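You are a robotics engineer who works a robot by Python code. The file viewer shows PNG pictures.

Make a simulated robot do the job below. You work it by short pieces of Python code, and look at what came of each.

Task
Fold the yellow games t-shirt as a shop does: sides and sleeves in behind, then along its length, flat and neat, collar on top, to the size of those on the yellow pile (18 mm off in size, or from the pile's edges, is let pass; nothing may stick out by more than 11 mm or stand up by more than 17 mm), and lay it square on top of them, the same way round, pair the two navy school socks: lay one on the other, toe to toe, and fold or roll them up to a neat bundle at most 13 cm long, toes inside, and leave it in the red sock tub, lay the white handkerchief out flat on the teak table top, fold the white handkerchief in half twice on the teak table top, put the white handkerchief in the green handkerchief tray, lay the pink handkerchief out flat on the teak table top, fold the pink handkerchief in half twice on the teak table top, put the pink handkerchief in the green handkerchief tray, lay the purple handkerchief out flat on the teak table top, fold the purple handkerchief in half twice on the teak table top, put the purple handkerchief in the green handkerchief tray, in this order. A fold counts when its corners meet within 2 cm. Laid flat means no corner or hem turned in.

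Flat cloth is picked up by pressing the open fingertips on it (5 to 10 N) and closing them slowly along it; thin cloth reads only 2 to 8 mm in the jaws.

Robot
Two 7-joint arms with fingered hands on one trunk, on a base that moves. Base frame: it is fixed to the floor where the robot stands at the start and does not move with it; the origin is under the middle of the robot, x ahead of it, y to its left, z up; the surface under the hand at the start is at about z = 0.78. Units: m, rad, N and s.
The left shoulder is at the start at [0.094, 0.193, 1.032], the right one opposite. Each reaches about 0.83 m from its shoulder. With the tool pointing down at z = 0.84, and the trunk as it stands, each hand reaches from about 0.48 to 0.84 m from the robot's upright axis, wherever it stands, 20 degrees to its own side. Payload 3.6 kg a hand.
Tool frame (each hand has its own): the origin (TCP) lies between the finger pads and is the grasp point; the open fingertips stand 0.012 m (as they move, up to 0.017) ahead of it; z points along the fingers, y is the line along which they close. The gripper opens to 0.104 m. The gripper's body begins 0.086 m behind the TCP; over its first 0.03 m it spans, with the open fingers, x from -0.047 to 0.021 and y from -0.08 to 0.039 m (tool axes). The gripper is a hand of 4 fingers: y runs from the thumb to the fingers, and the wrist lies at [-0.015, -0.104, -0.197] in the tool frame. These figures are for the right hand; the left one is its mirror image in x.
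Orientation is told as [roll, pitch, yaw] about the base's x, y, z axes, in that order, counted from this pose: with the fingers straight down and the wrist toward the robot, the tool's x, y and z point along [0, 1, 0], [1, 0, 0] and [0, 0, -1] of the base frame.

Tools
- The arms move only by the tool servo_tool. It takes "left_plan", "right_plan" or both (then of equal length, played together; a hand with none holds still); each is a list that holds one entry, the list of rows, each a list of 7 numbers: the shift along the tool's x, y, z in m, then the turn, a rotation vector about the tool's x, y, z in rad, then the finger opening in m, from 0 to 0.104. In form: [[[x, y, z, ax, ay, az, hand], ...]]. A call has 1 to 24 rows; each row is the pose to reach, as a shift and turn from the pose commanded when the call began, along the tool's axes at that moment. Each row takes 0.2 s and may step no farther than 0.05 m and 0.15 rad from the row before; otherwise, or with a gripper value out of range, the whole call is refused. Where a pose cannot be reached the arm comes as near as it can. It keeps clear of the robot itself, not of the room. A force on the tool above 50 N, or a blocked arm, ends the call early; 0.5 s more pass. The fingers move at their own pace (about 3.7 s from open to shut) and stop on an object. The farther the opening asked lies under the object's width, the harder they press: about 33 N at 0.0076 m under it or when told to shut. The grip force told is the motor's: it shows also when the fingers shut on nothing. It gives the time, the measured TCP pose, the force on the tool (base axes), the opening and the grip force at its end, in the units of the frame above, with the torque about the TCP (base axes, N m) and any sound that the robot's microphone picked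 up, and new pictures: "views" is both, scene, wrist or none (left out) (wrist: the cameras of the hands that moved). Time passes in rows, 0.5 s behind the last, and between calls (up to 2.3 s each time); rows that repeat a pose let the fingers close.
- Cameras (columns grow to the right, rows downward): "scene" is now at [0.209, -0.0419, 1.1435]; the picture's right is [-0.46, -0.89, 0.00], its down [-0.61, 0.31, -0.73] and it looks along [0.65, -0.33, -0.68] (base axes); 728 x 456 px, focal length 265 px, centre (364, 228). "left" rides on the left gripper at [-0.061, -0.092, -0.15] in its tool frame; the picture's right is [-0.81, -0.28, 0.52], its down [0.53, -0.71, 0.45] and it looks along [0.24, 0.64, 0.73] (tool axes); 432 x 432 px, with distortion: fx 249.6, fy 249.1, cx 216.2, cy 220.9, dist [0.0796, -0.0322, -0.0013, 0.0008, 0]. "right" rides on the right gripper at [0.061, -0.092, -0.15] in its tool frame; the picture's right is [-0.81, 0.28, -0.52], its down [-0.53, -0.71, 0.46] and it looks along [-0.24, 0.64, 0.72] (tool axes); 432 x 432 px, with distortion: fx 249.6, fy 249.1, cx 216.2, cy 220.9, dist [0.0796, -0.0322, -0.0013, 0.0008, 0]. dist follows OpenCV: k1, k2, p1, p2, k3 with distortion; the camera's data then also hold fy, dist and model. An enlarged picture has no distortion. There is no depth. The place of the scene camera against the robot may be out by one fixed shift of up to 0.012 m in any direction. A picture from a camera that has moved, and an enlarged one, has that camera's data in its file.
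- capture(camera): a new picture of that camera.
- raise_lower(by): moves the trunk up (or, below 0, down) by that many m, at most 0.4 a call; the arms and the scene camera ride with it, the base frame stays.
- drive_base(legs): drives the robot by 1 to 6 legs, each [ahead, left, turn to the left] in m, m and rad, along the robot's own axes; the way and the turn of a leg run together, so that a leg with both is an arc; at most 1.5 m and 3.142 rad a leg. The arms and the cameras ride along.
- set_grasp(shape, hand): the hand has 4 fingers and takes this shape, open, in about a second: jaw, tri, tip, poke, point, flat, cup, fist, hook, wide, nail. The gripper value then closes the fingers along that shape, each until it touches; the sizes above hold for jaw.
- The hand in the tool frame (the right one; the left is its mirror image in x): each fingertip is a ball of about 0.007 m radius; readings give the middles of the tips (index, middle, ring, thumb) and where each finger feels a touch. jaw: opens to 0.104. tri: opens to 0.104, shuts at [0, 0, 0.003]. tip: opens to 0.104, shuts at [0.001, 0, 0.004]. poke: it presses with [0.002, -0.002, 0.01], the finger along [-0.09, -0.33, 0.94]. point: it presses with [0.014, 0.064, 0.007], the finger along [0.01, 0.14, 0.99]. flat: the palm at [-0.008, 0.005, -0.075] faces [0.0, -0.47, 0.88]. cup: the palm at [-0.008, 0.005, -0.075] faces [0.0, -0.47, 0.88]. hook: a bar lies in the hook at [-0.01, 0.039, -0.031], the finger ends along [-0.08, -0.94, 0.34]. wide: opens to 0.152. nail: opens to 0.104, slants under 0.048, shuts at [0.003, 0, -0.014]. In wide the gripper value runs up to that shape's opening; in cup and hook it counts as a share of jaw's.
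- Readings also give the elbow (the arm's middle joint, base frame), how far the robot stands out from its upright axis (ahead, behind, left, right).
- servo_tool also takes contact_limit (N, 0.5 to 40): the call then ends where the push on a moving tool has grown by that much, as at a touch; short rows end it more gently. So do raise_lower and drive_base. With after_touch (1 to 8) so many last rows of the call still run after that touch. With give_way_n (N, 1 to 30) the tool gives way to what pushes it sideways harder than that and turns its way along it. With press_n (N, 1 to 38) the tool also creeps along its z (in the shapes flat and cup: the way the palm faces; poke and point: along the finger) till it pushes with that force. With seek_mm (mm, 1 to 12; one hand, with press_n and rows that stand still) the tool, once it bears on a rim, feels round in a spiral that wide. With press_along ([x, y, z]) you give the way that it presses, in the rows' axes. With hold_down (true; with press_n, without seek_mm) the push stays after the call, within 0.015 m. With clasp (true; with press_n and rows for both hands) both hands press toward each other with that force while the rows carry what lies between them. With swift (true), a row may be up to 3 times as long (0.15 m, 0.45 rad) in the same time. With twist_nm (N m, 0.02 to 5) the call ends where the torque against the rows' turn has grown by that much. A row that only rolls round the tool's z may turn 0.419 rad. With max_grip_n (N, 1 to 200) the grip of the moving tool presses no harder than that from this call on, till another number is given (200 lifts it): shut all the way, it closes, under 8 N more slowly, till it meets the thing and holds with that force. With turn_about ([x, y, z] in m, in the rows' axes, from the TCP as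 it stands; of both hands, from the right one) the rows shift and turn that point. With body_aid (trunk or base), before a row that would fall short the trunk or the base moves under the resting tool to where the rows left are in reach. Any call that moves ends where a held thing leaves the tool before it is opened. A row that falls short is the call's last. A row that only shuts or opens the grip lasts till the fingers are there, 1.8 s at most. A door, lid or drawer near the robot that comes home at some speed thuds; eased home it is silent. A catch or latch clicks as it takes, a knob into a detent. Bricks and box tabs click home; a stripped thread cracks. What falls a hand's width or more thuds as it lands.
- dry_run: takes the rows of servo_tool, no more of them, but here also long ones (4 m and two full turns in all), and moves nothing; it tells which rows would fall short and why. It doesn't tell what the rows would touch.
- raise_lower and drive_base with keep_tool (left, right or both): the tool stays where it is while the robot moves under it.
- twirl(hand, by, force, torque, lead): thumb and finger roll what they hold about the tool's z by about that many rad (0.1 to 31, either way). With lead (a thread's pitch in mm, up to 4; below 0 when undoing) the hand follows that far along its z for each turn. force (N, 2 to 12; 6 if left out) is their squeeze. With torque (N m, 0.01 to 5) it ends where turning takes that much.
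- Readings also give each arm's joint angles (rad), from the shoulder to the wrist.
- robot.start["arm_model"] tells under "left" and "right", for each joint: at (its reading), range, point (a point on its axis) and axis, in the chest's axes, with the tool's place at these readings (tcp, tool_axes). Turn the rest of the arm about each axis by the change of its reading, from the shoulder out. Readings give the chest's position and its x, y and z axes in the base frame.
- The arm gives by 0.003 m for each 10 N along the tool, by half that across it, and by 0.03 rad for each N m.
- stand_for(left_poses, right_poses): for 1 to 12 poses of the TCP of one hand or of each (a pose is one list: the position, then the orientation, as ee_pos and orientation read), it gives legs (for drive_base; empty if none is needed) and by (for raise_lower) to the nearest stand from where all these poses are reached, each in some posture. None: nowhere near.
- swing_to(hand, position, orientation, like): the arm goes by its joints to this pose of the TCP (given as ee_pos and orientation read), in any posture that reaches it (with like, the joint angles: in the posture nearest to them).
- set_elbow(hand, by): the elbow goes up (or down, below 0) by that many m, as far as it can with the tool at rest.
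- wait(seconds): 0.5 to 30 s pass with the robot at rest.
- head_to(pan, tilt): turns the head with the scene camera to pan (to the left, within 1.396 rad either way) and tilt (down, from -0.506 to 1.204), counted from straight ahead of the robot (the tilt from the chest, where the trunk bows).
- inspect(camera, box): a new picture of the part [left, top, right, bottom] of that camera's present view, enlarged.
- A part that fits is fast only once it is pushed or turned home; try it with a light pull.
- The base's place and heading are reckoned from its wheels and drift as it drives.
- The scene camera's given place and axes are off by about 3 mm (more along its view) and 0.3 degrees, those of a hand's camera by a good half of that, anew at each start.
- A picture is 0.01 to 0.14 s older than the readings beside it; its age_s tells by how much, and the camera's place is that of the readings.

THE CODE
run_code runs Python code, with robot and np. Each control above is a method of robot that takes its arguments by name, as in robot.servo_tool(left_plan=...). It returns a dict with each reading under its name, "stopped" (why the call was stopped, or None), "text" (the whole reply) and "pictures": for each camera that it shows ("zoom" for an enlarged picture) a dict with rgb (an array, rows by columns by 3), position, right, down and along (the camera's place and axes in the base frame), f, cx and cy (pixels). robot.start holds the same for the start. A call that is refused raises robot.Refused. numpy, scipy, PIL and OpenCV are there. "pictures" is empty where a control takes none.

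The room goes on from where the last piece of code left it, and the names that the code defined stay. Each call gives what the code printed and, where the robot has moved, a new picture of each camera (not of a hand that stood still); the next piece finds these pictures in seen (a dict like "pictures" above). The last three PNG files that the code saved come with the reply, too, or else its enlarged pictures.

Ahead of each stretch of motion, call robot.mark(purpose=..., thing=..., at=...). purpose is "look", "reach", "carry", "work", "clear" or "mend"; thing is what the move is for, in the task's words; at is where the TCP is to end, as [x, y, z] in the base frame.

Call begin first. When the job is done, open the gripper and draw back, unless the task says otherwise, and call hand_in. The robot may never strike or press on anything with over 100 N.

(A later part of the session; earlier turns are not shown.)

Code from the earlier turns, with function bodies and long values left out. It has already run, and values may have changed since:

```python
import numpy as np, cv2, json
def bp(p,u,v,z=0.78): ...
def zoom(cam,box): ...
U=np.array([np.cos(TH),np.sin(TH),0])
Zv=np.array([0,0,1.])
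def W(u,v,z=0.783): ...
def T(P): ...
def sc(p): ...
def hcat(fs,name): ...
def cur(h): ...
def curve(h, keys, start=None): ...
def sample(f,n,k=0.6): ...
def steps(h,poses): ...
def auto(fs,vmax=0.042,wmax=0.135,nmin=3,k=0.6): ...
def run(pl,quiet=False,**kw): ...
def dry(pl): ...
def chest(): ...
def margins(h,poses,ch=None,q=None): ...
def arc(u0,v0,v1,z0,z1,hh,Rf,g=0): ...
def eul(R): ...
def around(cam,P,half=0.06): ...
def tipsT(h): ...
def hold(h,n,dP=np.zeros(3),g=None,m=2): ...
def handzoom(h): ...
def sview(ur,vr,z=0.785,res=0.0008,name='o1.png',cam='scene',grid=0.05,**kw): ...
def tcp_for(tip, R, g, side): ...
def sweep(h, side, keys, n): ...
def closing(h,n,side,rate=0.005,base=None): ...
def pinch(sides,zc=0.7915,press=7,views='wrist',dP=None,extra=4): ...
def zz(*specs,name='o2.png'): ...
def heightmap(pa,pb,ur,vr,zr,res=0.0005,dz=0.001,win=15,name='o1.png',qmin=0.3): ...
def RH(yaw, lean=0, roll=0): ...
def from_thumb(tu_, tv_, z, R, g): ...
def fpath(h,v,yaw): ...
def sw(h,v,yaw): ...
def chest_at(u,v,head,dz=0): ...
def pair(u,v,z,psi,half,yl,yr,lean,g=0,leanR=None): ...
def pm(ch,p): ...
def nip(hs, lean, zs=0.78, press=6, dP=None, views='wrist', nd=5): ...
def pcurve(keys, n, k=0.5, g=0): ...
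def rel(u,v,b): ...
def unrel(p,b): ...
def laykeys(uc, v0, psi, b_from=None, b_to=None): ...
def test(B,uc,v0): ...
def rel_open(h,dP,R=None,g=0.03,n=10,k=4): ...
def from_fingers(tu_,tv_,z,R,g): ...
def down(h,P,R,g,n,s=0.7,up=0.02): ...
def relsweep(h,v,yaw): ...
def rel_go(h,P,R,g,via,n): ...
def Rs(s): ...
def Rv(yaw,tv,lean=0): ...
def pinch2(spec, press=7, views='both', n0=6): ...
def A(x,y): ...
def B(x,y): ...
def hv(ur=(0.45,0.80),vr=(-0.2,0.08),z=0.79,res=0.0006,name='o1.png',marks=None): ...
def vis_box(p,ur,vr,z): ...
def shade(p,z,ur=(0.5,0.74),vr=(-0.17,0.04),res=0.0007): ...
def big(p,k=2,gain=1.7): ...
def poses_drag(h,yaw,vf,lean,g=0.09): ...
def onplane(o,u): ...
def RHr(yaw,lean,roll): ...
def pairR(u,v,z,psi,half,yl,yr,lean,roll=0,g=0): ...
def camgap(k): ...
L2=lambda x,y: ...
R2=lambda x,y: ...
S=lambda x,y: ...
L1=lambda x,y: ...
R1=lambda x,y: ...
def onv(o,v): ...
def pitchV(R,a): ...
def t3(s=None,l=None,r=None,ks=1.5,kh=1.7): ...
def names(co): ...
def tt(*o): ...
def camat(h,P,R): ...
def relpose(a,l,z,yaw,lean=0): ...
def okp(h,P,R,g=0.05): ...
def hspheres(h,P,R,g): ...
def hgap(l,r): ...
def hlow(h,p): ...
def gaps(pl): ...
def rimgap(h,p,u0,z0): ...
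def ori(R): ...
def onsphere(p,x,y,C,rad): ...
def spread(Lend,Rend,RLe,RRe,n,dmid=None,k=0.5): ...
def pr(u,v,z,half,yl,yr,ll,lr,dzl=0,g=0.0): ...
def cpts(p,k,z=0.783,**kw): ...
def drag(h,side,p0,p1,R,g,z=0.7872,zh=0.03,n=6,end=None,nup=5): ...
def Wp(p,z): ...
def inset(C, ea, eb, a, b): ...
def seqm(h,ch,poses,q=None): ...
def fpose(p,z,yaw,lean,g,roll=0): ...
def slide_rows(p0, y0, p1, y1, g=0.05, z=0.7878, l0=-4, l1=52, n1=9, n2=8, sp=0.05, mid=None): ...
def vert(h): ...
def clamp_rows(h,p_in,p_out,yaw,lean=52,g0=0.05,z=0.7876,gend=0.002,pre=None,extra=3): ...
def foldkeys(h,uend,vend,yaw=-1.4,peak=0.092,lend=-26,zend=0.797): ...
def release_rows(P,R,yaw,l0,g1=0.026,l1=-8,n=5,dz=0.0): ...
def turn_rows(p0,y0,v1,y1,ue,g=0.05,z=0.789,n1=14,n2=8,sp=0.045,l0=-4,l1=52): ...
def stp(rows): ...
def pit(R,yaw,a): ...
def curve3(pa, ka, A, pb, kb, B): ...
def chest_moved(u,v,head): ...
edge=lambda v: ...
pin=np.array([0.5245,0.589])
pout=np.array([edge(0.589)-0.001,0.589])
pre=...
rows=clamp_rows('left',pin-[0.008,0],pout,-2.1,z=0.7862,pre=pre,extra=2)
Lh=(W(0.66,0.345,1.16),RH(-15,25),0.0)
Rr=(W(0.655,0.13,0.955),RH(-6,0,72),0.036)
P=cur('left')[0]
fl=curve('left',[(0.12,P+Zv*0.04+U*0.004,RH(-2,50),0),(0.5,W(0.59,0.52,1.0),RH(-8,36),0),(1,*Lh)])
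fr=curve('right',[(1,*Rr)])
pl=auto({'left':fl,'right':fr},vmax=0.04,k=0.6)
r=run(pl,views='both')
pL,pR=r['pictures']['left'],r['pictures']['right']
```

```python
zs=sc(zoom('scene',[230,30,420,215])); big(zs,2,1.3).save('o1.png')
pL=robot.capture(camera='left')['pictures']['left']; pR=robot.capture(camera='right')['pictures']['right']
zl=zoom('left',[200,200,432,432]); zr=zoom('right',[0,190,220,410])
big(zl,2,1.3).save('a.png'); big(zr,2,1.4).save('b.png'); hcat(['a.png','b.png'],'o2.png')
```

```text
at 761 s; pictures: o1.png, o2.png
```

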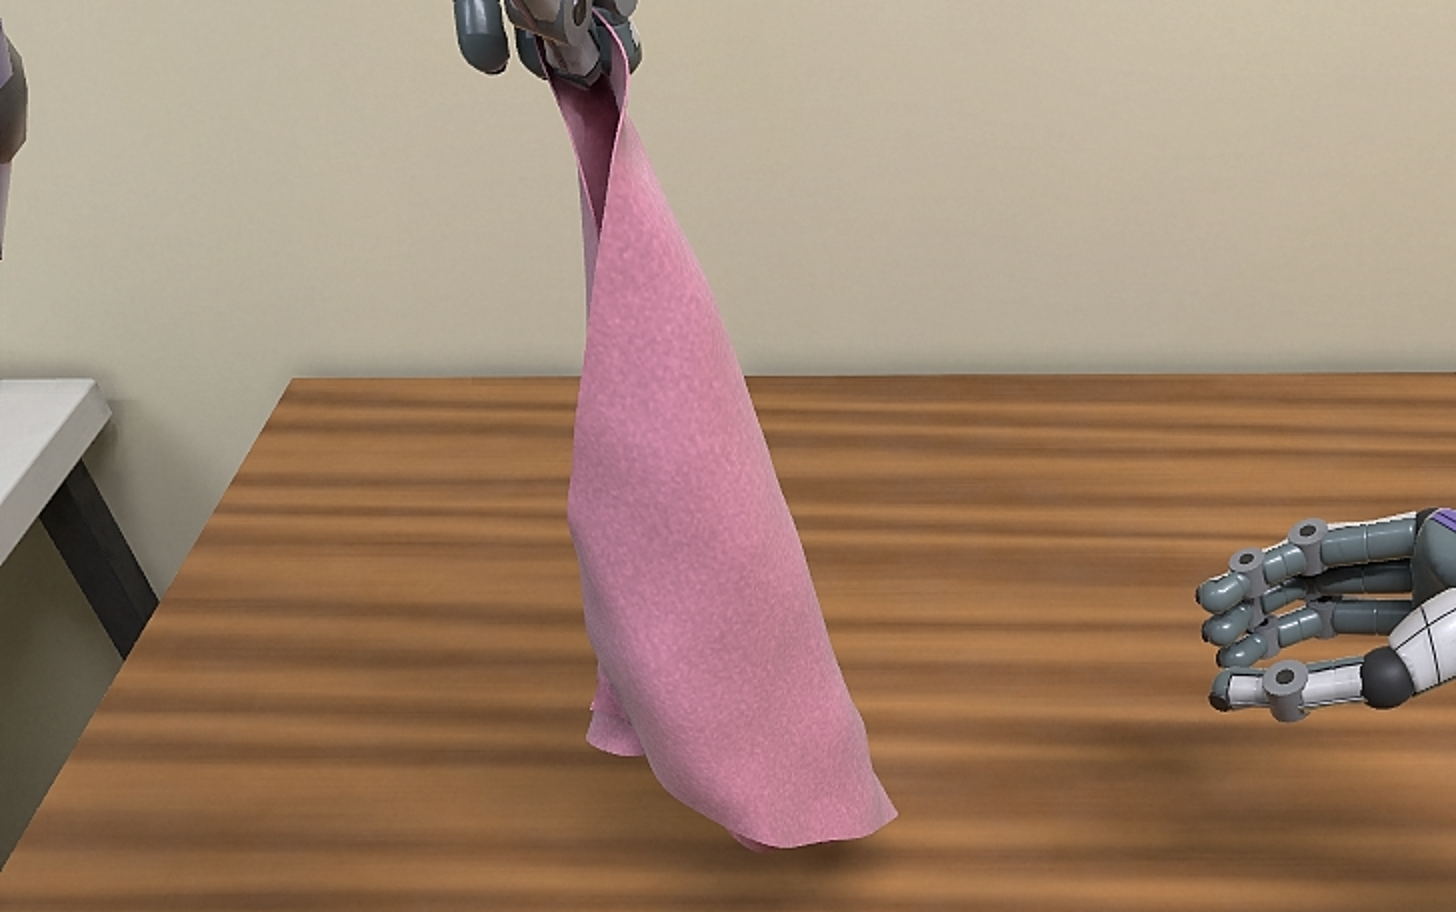

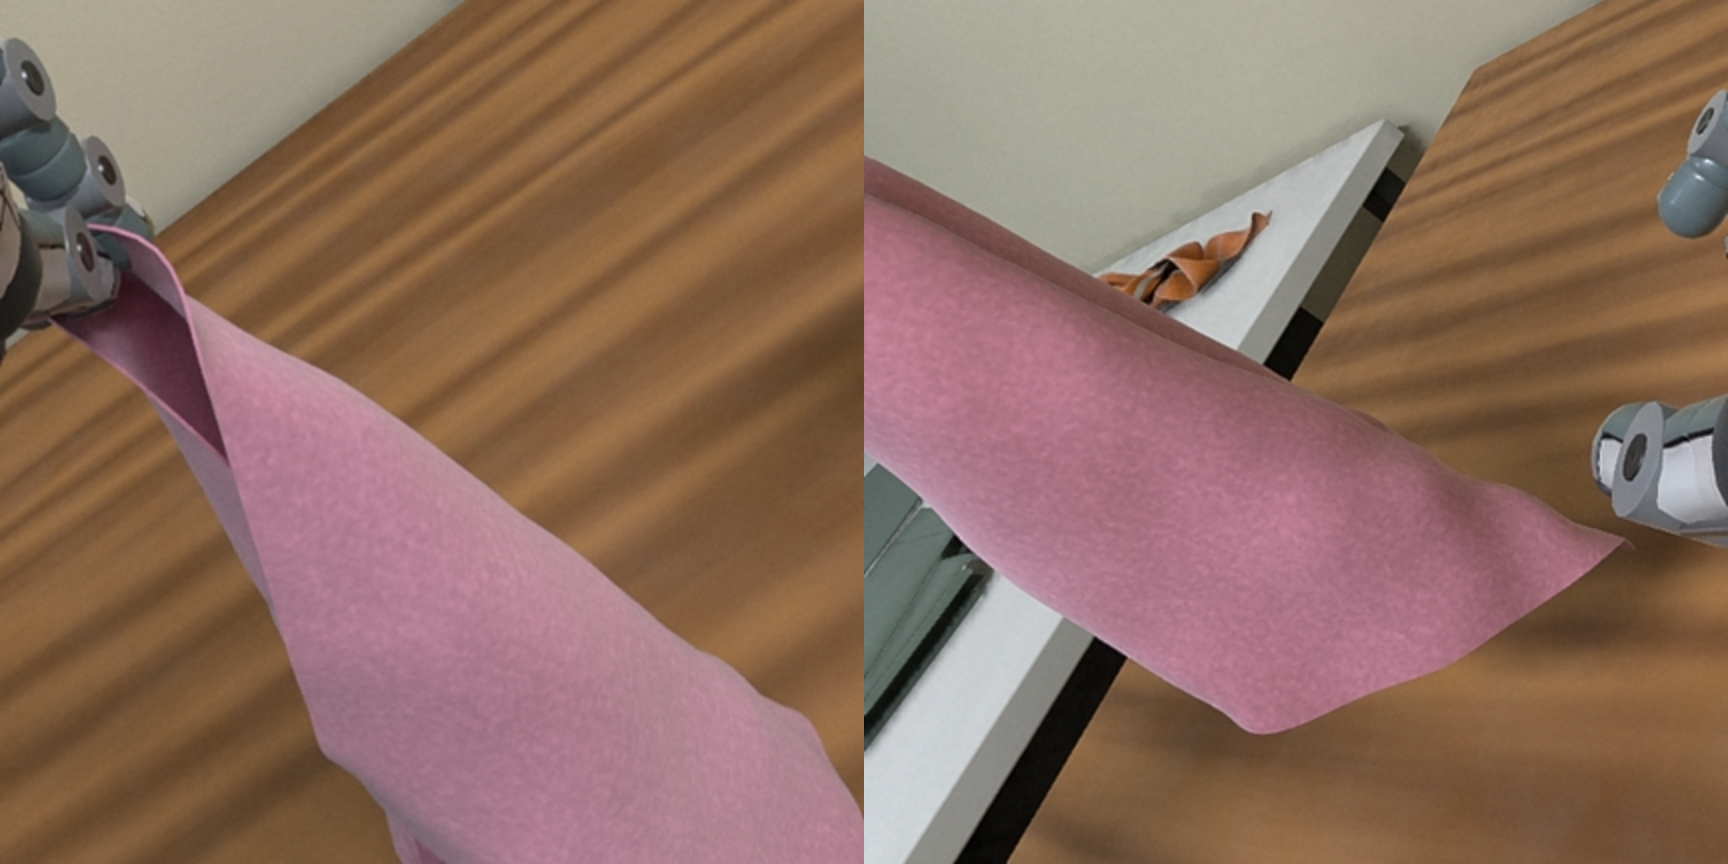

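```python
Pc=T(cur('left')[0]); 
def rel3(n,*o):
    X,e=tt(*o); print(n,X,'rel',np.round(X-Pc,3),'d',round(np.linalg.norm(X-Pc),3),e)
rel3('bottom',(zs,897/2,815/2),(zr,761/2,540/2))
rel3('kink',(zs,569/2,512/2),(zl,322/2,750/2))
rel3('cross',(zs,599/2,240/2),(zl,230/2,468/2))
curve3(zs,2,[(622,110),(610,180),(597,260),(585,350),(575,440),(569,505)],zl,2,[(95,226),(150,245),(178,280),(195,335),(230,468),(270,600),(300,690),(322,750)])
print('lower hem'); curve3(zr,2,[(396,733),(450,715),(520,685),(600,655),(700,590)],zs,2,[(640,745),(665,790),(700,812),(740,835),(790,848),(860,838),(897,815)])
cpts(zs,2,0.80,b2=(760,852))
```

```text
bottom [0.6858 0.261  0.8403] rel [ 0.022 -0.086 -0.317] d 0.329 0.0013
kink [0.6456 0.3732 1.0306] rel [-0.018  0.026 -0.127] d 0.131 0.0017
cross [0.6387 0.3446 1.1201] rel [-0.025 -0.002 -0.037] d 0.045 0.0015
(622, 110) [0.6502 0.3326 1.1488] 0.0
(610, 180) [0.6498 0.339  1.1316] 0.0001
(597, 260) [0.651  0.3472 1.1097] 0.0
(585, 350) [0.6534 0.3566 1.0819] 0.0
(575, 440) [0.6575 0.3669 1.0498] 0.0
(569, 505) [0.6616 0.375  1.0234] 0.0
lower hem
(396, 733) [0.6066 0.3086 0.9051] 0.0
(450, 715) [0.6132 0.2984 0.8981] 0.0
(520, 685) [0.623  0.2832 0.8905] 0.0
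(600, 655) [0.6387 0.2789 0.8732] 0.0015
(700, 590) [0.6694 0.2793 0.8432] 0.0006
{'b2': [0.7049, 0.3311]}
at 761 s; pictures: none, as the robot has not moved
```

```python
fl=curve('left',[(0.45,W(0.735,0.262,1.135),RH(-18,25),0),(0.65,W(0.742,0.25,1.095),RH(-20,27),0),(1,W(0.69,0.30,1.045),RH(-22,32),0)])
Rp=RH(35,8); Rr=(from_thumb(0.755,0.075,0.875,Rp,0.03),Rp,0.03)
fr=curve('right',[(0.3,W(0.68,0.04,0.945),RH(8,3,45),0.033),(0.75,W(0.755,0.055,0.90),RH(30,7,6),0.03),(1,*Rr)])
pl=auto({'left':fl,'right':fr},vmax=0.03,wmax=0.14,k=0.5,nmin=14); print(len(pl['left']),margins('left',pl['left'][::2]),margins('right',pl['right'][::2]),min(gaps(pl))); t=dry(pl)['text']
if t.startswith('every'):
    robot.mark(purpose='work',thing='pink handkerchief',at=[float(x) for x in pl['left'][-1][0]])
    r=run(pl,views='both')
    pL,pR=r['pictures']['left'],r['pictures']['right']
    big(pL,2,1.2).save('a.png'); big(pR,2,1.2).save('b.png'); hcat(['a.png','b.png'],'o2.png')
    zs=sc(zoom('scene',[290,70,500,240])); big(zs,2,1.3).save('o1.png')
```

```text
16 [0.52, 0.63, 0.71, 0.77, 0.81, 0.85, 0.76, 0.63] [0.98, 1.09, 0.98, 0.93, 0.93, 0.9, 0.83, 0.82] 0.189
every row is in reach
left fingertips at the last pose, as now bent (base frame): [[0.746, 0.094, 1.043], [0.756, 0.111, 1.043], [0.756, 0.127, 1.045], [0.747, 0.104, 1.043]]
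right fingertips at the last pose, as now bent (base frame): [[0.789, -0.109, 0.881], [0.795, -0.125, 0.881], [0.801, -0.141, 0.885], [0.744, -0.131, 0.875]]
t 766.1 stopped None
  left T [0.6885 0.3005 1.0442] ori [  0.  -31.4 -21.9] F [-0.2, 0.0, -0.1] open 0.0 grip 33.1 q [1.319, 0.464, -0.654, 1.932, 0.391, -1.173, 0.541]
  right T [0.7727 0.0874 0.8813] ori [-0.1 -7.9 35.1] F [-0.9, -0.2, 0.0] open 0.0304 grip 0.0 q [1.714, 0.482, -1.211, 0.846, 1.545, -0.789, -0.473]
  > left joints allow a turn about the tool's z of: [3.491, -1.92]
  > right joints allow a turn about the tool's z of: [1.745, -0.175]
  err left [-0.0015  0.0005 -0.0008] 0.011
  err right [ 0.0002  0.0002 -0.0002] 0.003
at 767 s; pictures: scene, right, left, o2.png, o1.png
```

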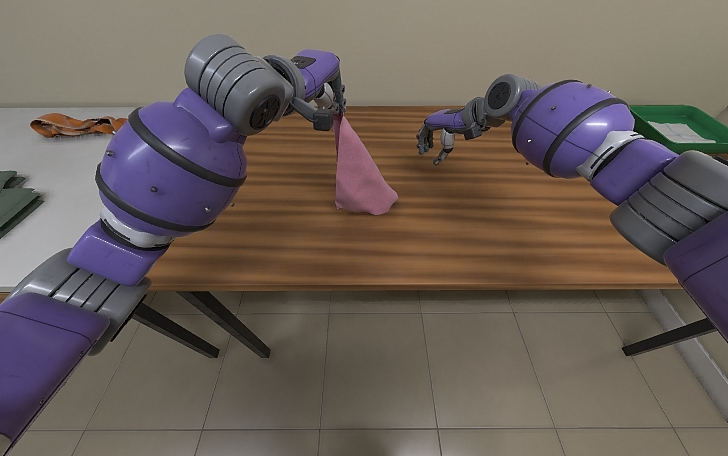

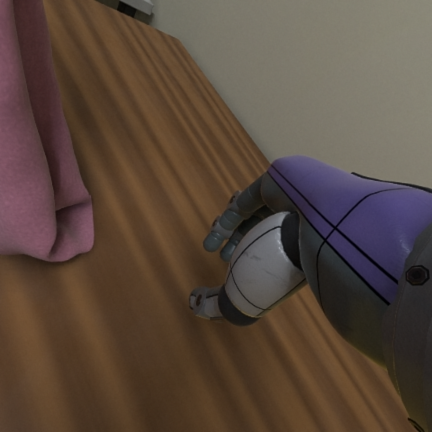

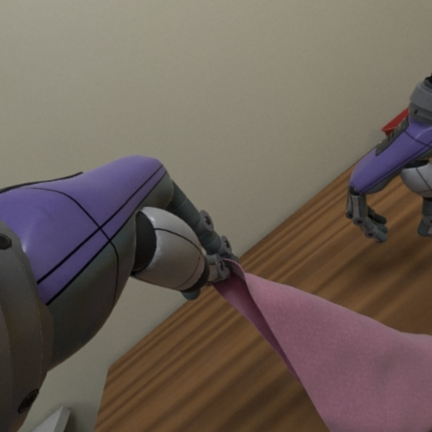

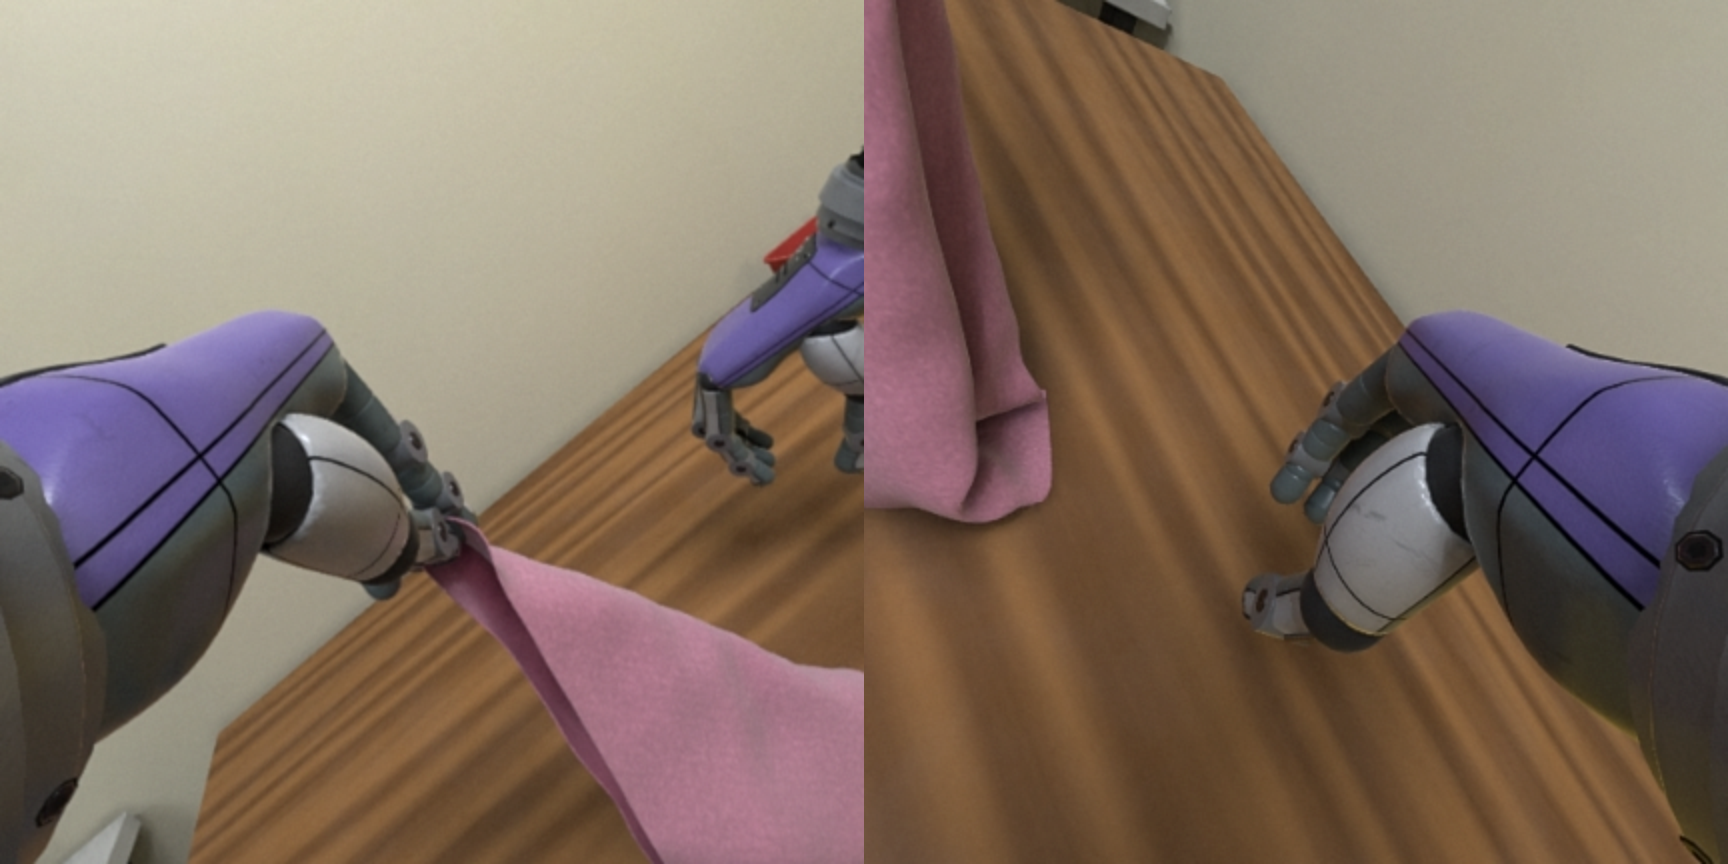

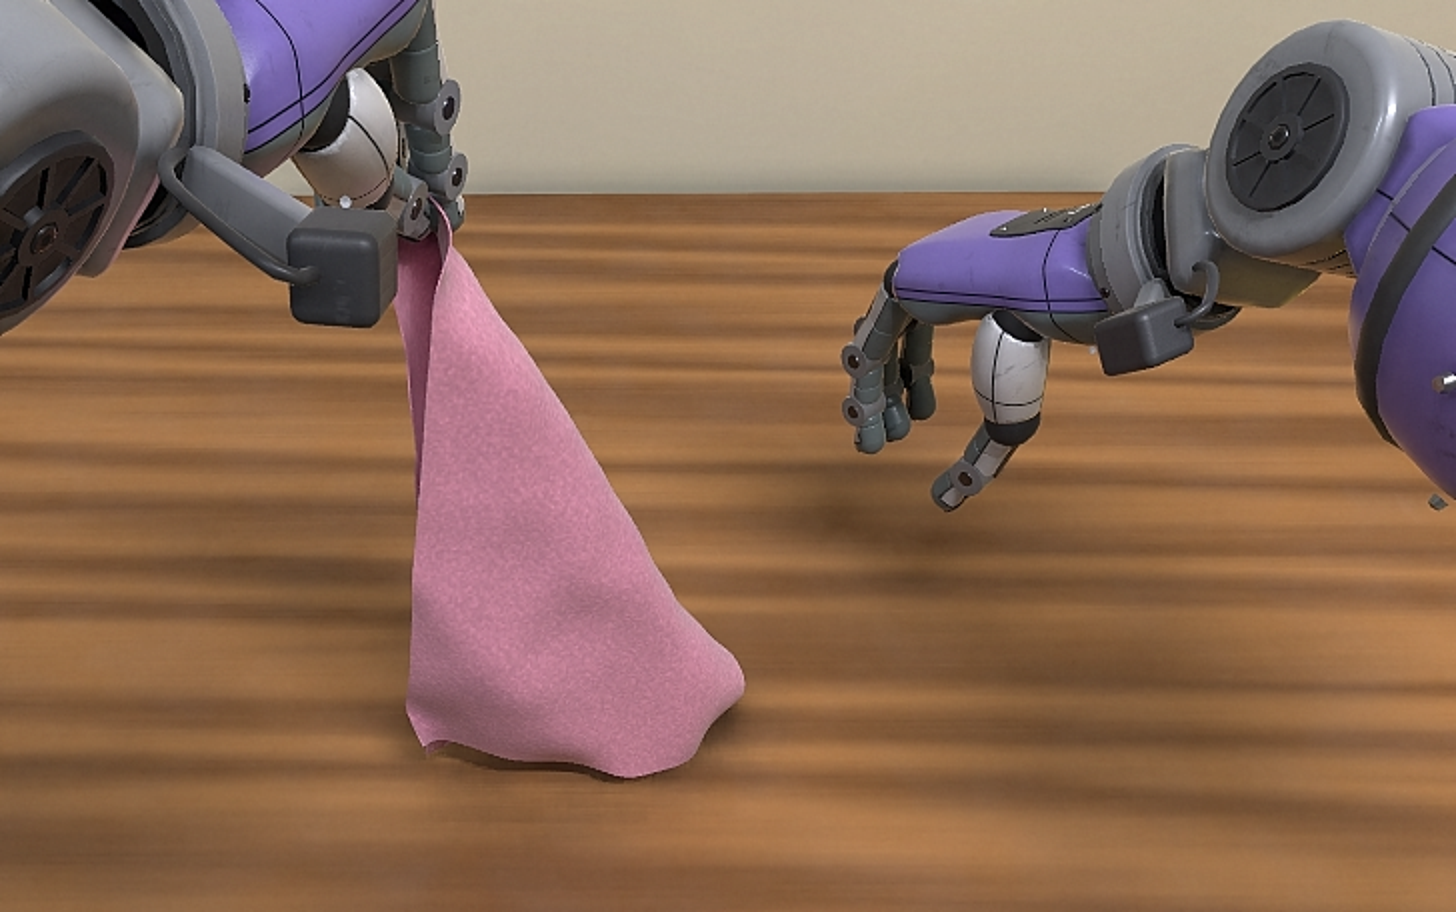

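```python
z2=sc(zoom('scene',[325,175,405,225])); big(z2,2,1.4).save('o1.png')
for n,(x,y) in dict(k=(408,710),tip=(428,750),h1=(520,762),h2=(630,777),h3=(745,685)).items():
    print(n,[ (np.round(T(bp(zs,x/2,y/2,z)),3).tolist(),round(np.linalg.norm(bp(zs,x/2,y/2,z)-cur('left')[0]),3)) for z in (0.783,0.80,0.82)])
pR=robot.capture(camera='right')['pictures']['right']; zr=zoom('right',[0,130,140,270]); big(zr,2,1.5).save('o2.png')
```

```text
k [([0.723, 0.323, 0.783], np.float64(0.264)), ([0.707, 0.321, 0.8], np.float64(0.246)), ([0.687, 0.319, 0.82], np.float64(0.225))]
tip [([0.696, 0.313, 0.783], np.float64(0.262)), ([0.681, 0.312, 0.8], np.float64(0.245)), ([0.663, 0.31, 0.82], np.float64(0.226))]
h1 [([0.687, 0.27, 0.783], np.float64(0.263)), ([0.672, 0.27, 0.8], np.float64(0.247)), ([0.654, 0.27, 0.82], np.float64(0.229))]
h2 [([0.675, 0.219, 0.783], np.float64(0.274)), ([0.661, 0.221, 0.8], np.float64(0.258)), ([0.643, 0.222, 0.82], np.float64(0.242))]
h3 [([0.733, 0.158, 0.783], np.float64(0.301)), ([0.716, 0.162, 0.8], np.float64(0.282)), ([0.696, 0.166, 0.82], np.float64(0.261))]
at 767 s; pictures: o1.png, o2.png
```

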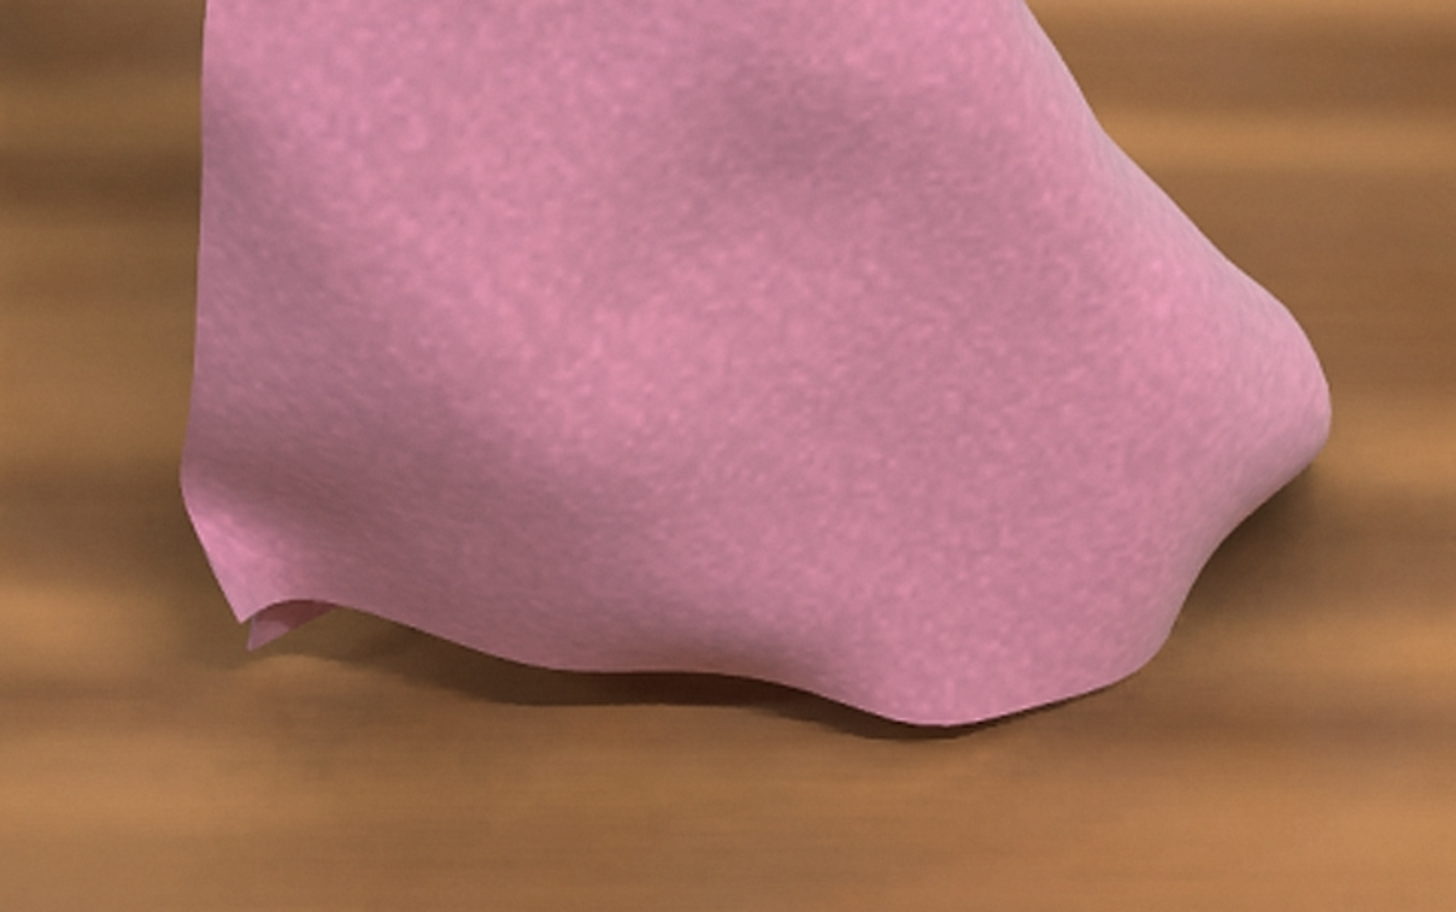

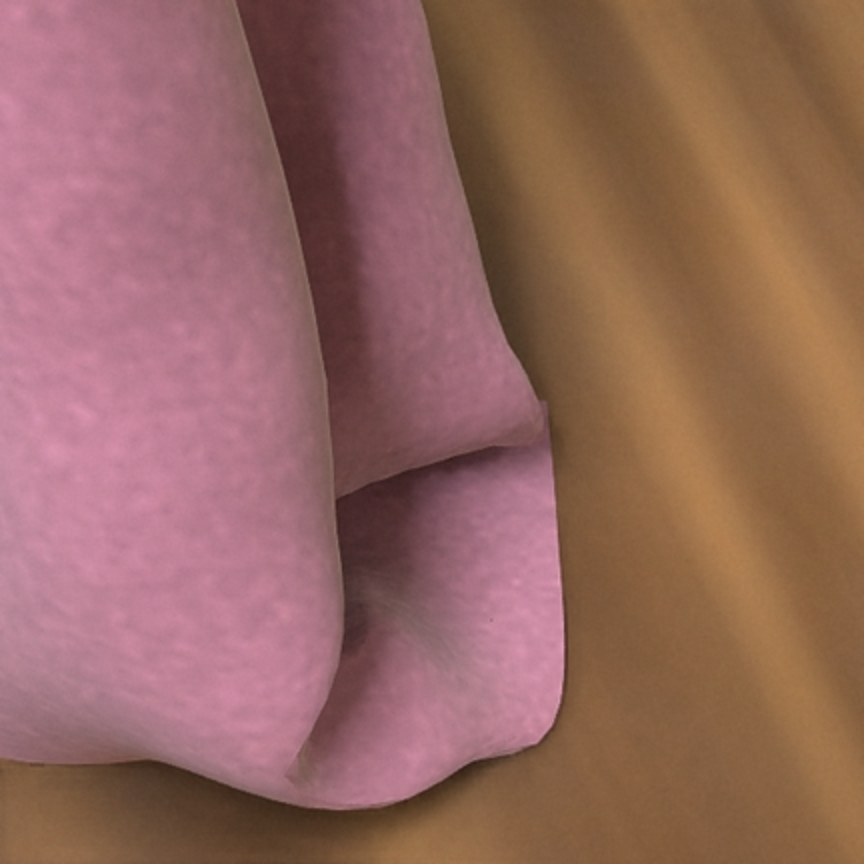

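```python
fl=curve('left',[(0.45,W(0.715,0.31,1.025),RH(-12,20),0),(1,W(0.765,0.33,0.985),RH(2,8),0)])
pl=auto({'left':fl},vmax=0.02,k=0.5,nmin=8); print(len(pl['left']),margins('left',pl['left']),min(hgap(p,(*cur('right'),0.03)) for p in pl['left']))
robot.mark(purpose='work',thing='pink handkerchief',at=[float(x) for x in pl['left'][-1][0]])
r=run(pl,views='both')
zs=sc(zoom('scene',[280,100,440,240])); big(zs,2,1.3).save('o1.png')
pR=robot.capture(camera='right')['pictures']['right']; pL=r['pictures']['left']
big(pL,2,1.2).save('a.png'); big(pR,2,1.2).save('b.png'); hcat(['a.png','b.png'],'o2.png')
```

```text
8 [0.61, 0.65, 0.7, 0.66, 0.65, 0.64, 0.65, 0.67] 0.174
t 769.1 stopped None
  left T [0.766  0.3295 0.9856] ori [ 0.  -8.   1.8] F [-0.1, -0.4, -0.1] open 0.0 grip 33.4 q [1.569, 0.202, -0.698, 1.288, 0.309, -1.436, 0.644]
  right T [0.7725 0.0875 0.8815] ori [ 0.  -7.9 35. ] F [-0.8, -0.5, 0.0] open 0.0304 grip 0.1 q [1.714, 0.483, -1.211, 0.85, 1.543, -0.787, -0.469]
  > left joints allow a turn about the tool's z of: [1.396, -1.222]
  err left [ 0.001  -0.0005  0.0006] 0.004
at 769 s; pictures: scene, left, o1.png, o2.png
```

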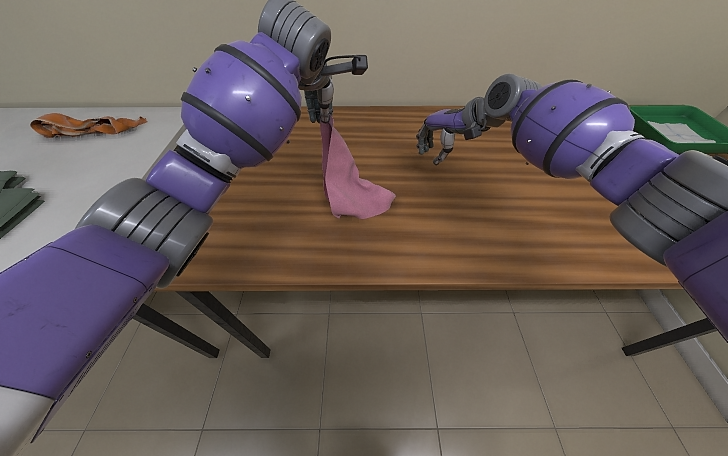

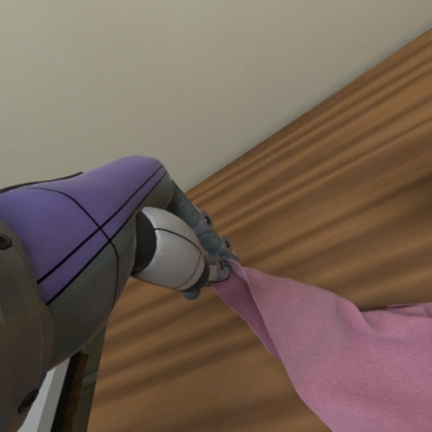

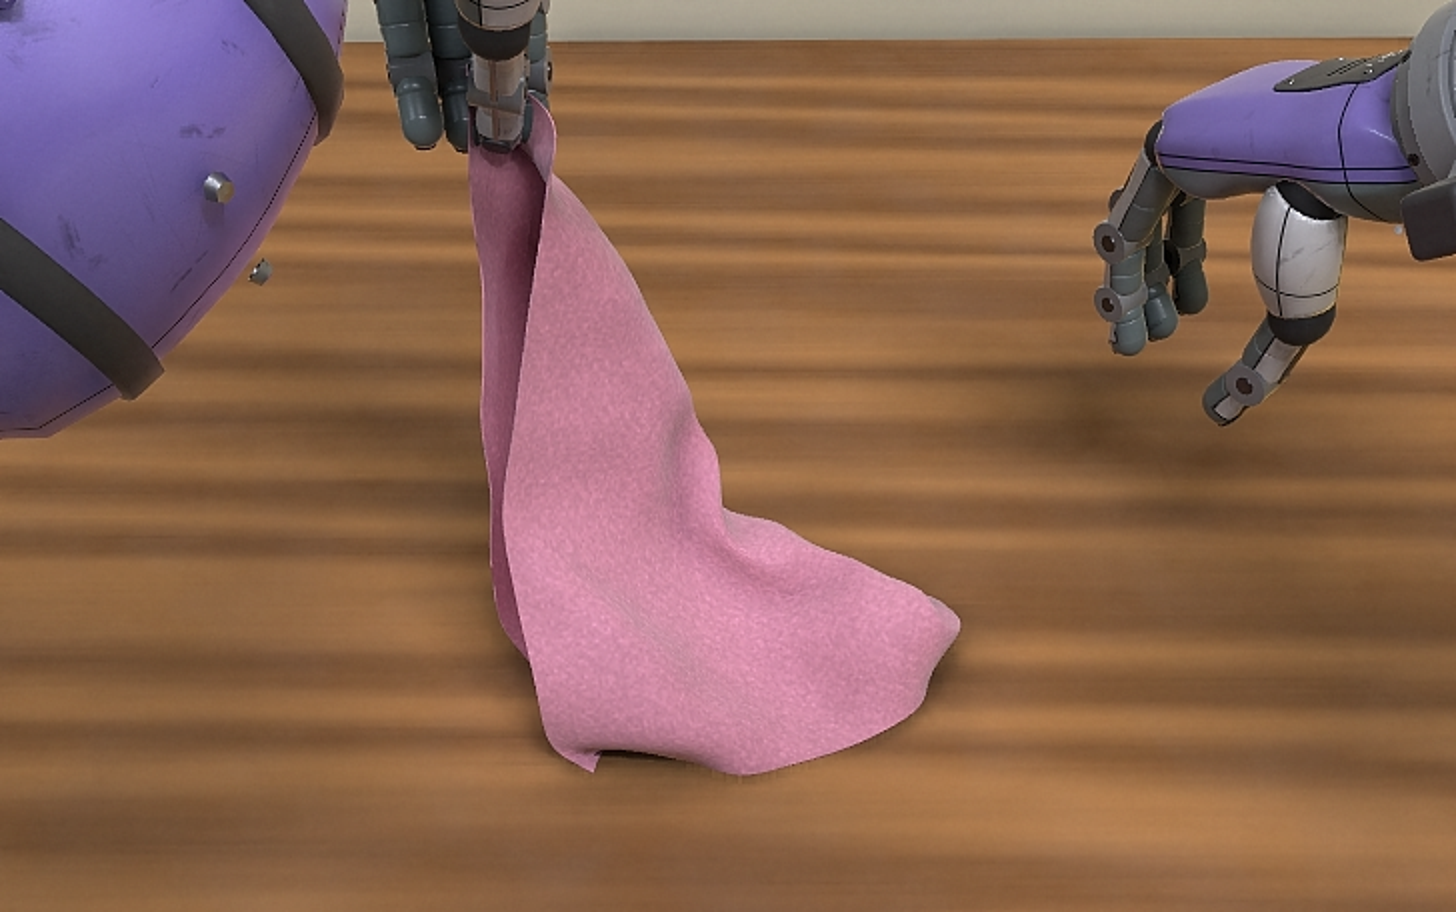

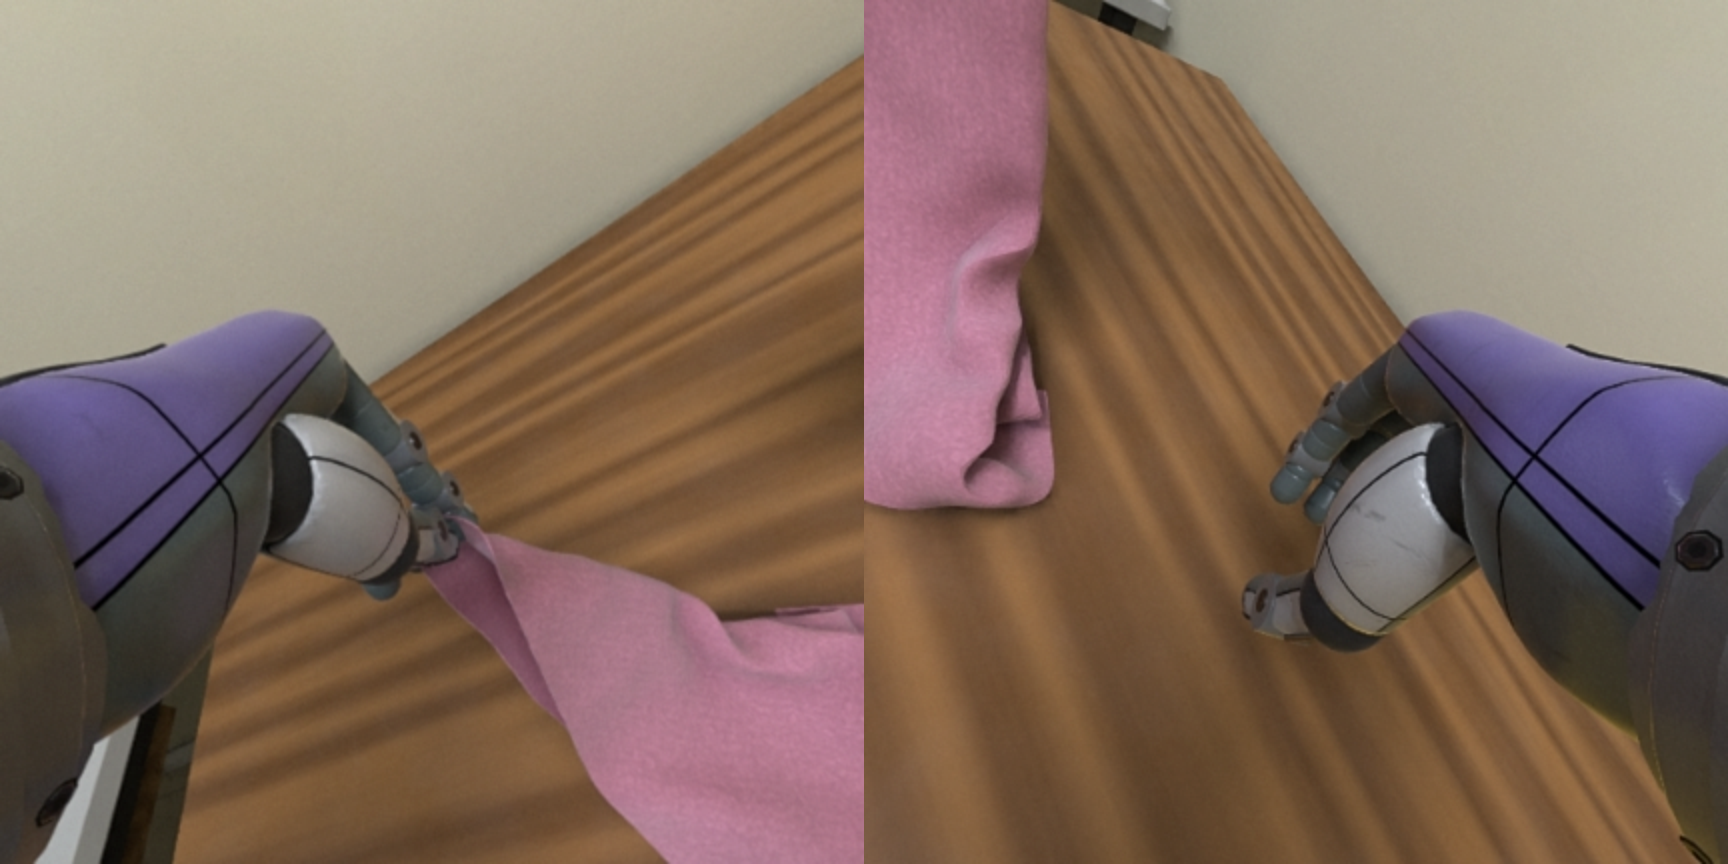

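```python
z2=sc(zoom('scene',[322,196,366,224])); big(z2,2,1.6).save('o1.png')
cpts(zs,2,0.783,tip=(595,770),D=(505,635),m=(745,773)); cpts(zs,2,0.797,hump=(555,745))
```

```text
{'tip': [0.6683, 0.3115], 'D': [0.742, 0.3492], 'm': [0.6644, 0.2546]}
{'hump': [0.6692, 0.3254]}
at 769 s; pictures: o1.png
```

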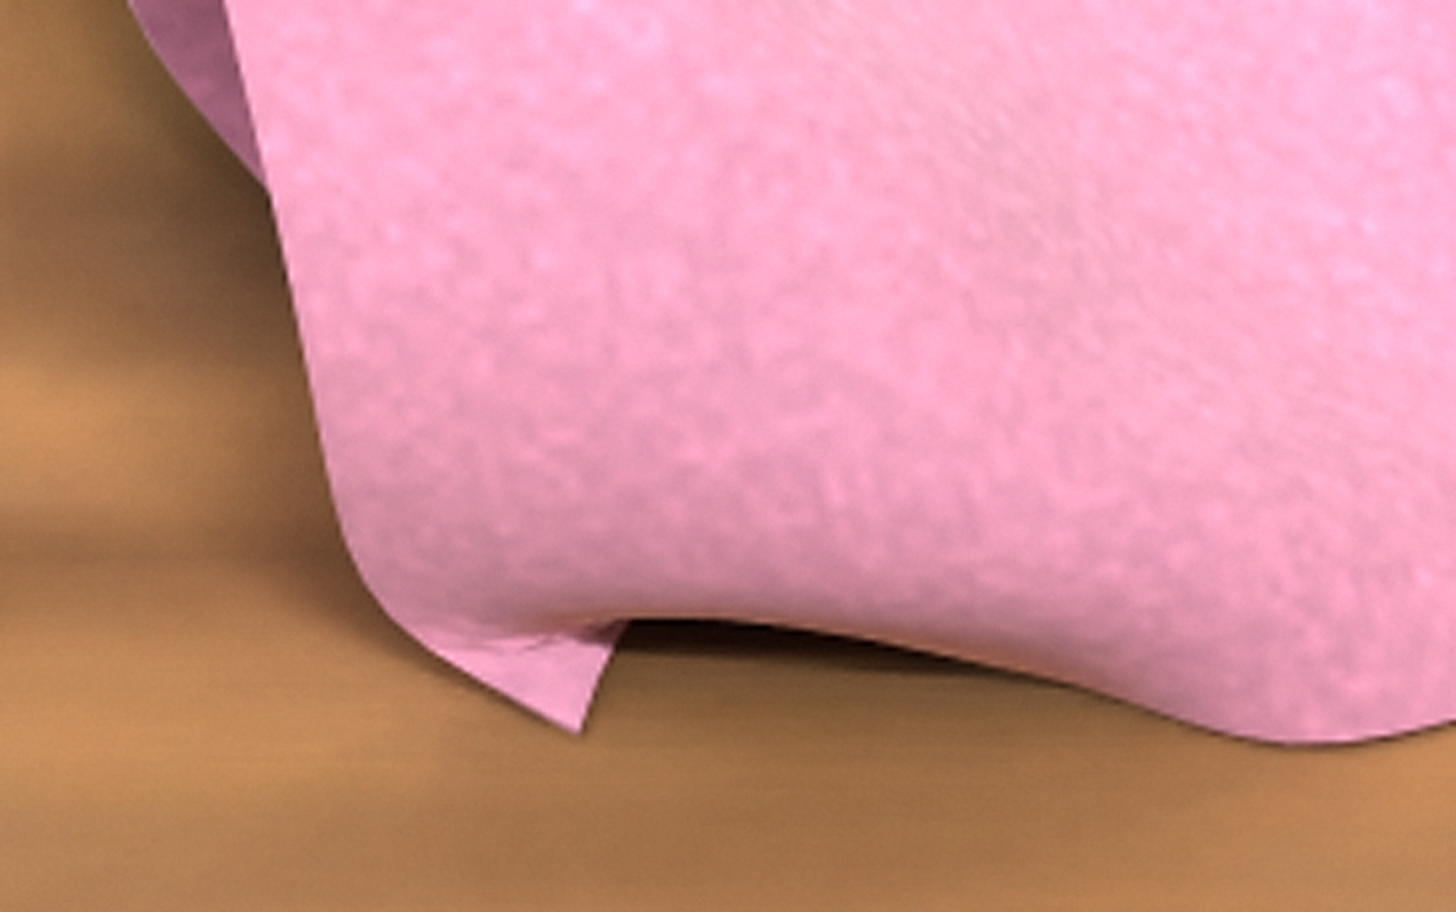

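```python
Rp=RH(12,-5,5); idx=np.array([0.006,0.032,0.004]); print(np.round((Rp@np.array([[0.006,0.032,0.004],[-0.011,0.032,0.0043],[0,-0.032,0.0025]]).T)[2],4))
Rp=RH(12,-5,-5) if (Rp@np.array([0.017,0,0]))[2]>0 else Rp
def ipose(p,z,R,g=0.05): return (W(p[0],p[1],z)-R@np.array([0.006,(g+0.014)/2,0.004]),R,g)
p0=np.array([0.6735,0.3135]); a=ipose(p0,0.7882,Rp)
fr=curve('right',[(0.5,W(0.655,0.20,0.87),RH(20,-2,0),0.045),(0.82,a[0]+Zv*0.028-U*0.012,Rp,0.05),(1,*a)])
A_=auto({'right':fr},vmax=0.036,k=0.6)['right']; print(len(A_),margins('right',A_),min(hgap((*cur('left'),0),p) for p in A_)); t=dry({'right':A_})['text']
if t.startswith('every'):
    robot.mark(purpose='reach',thing='pink handkerchief',at=[float(x) for x in a[0]])
    r=run({'right':A_},views='wrist'); print(np.round(tipsT('right'),4).tolist())
    zr=zoom('right',[130,170,280,320]); big(zr,2,1.4).save('o1.png')
```

```text
[-0.0062 -0.008   0.0003]
17 [0.91, 0.94, 0.97, 1.0, 1.01, 1.0, 0.94, 0.87, 0.81, 0.76, 0.7, 0.63, 0.59, 0.58, 0.57, 0.56, 0.55] 0.059
every row is in reach
right fingertips at the last pose, as now bent (base frame): [[0.724, 0.122, 0.79], [0.723, 0.105, 0.791], [0.723, 0.09, 0.797], [0.679, 0.119, 0.795]]
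t 773.0 stopped None
  left T [0.7657 0.3295 0.9853] ori [ 0.1 -8.1  1.7] F [-0.4, -0.1, -1.4] open 0.0 grip 32.9 q [1.567, 0.204, -0.698, 1.292, 0.307, -1.436, 0.644]
  right T [0.6445 0.3024 0.7966] ori [-4.5  4.7 12. ] F [-0.5, -0.6, 3.4] open 0.0491 grip 0.1 q [1.625, 0.166, -1.494, 1.29, 0.649, -1.178, 0.988]
  > right joints allow a turn about the tool's z of: [1.222, -1.396]
  err right [0.0007 0.0009 0.0011] 0.01
[[0.6737, 0.3147, 0.7895], [0.6776, 0.2977, 0.7905], [0.6825, 0.2816, 0.7961], [0.612, 0.2953, 0.7957]]
at 773 s; pictures: scene, right, o1.png
```

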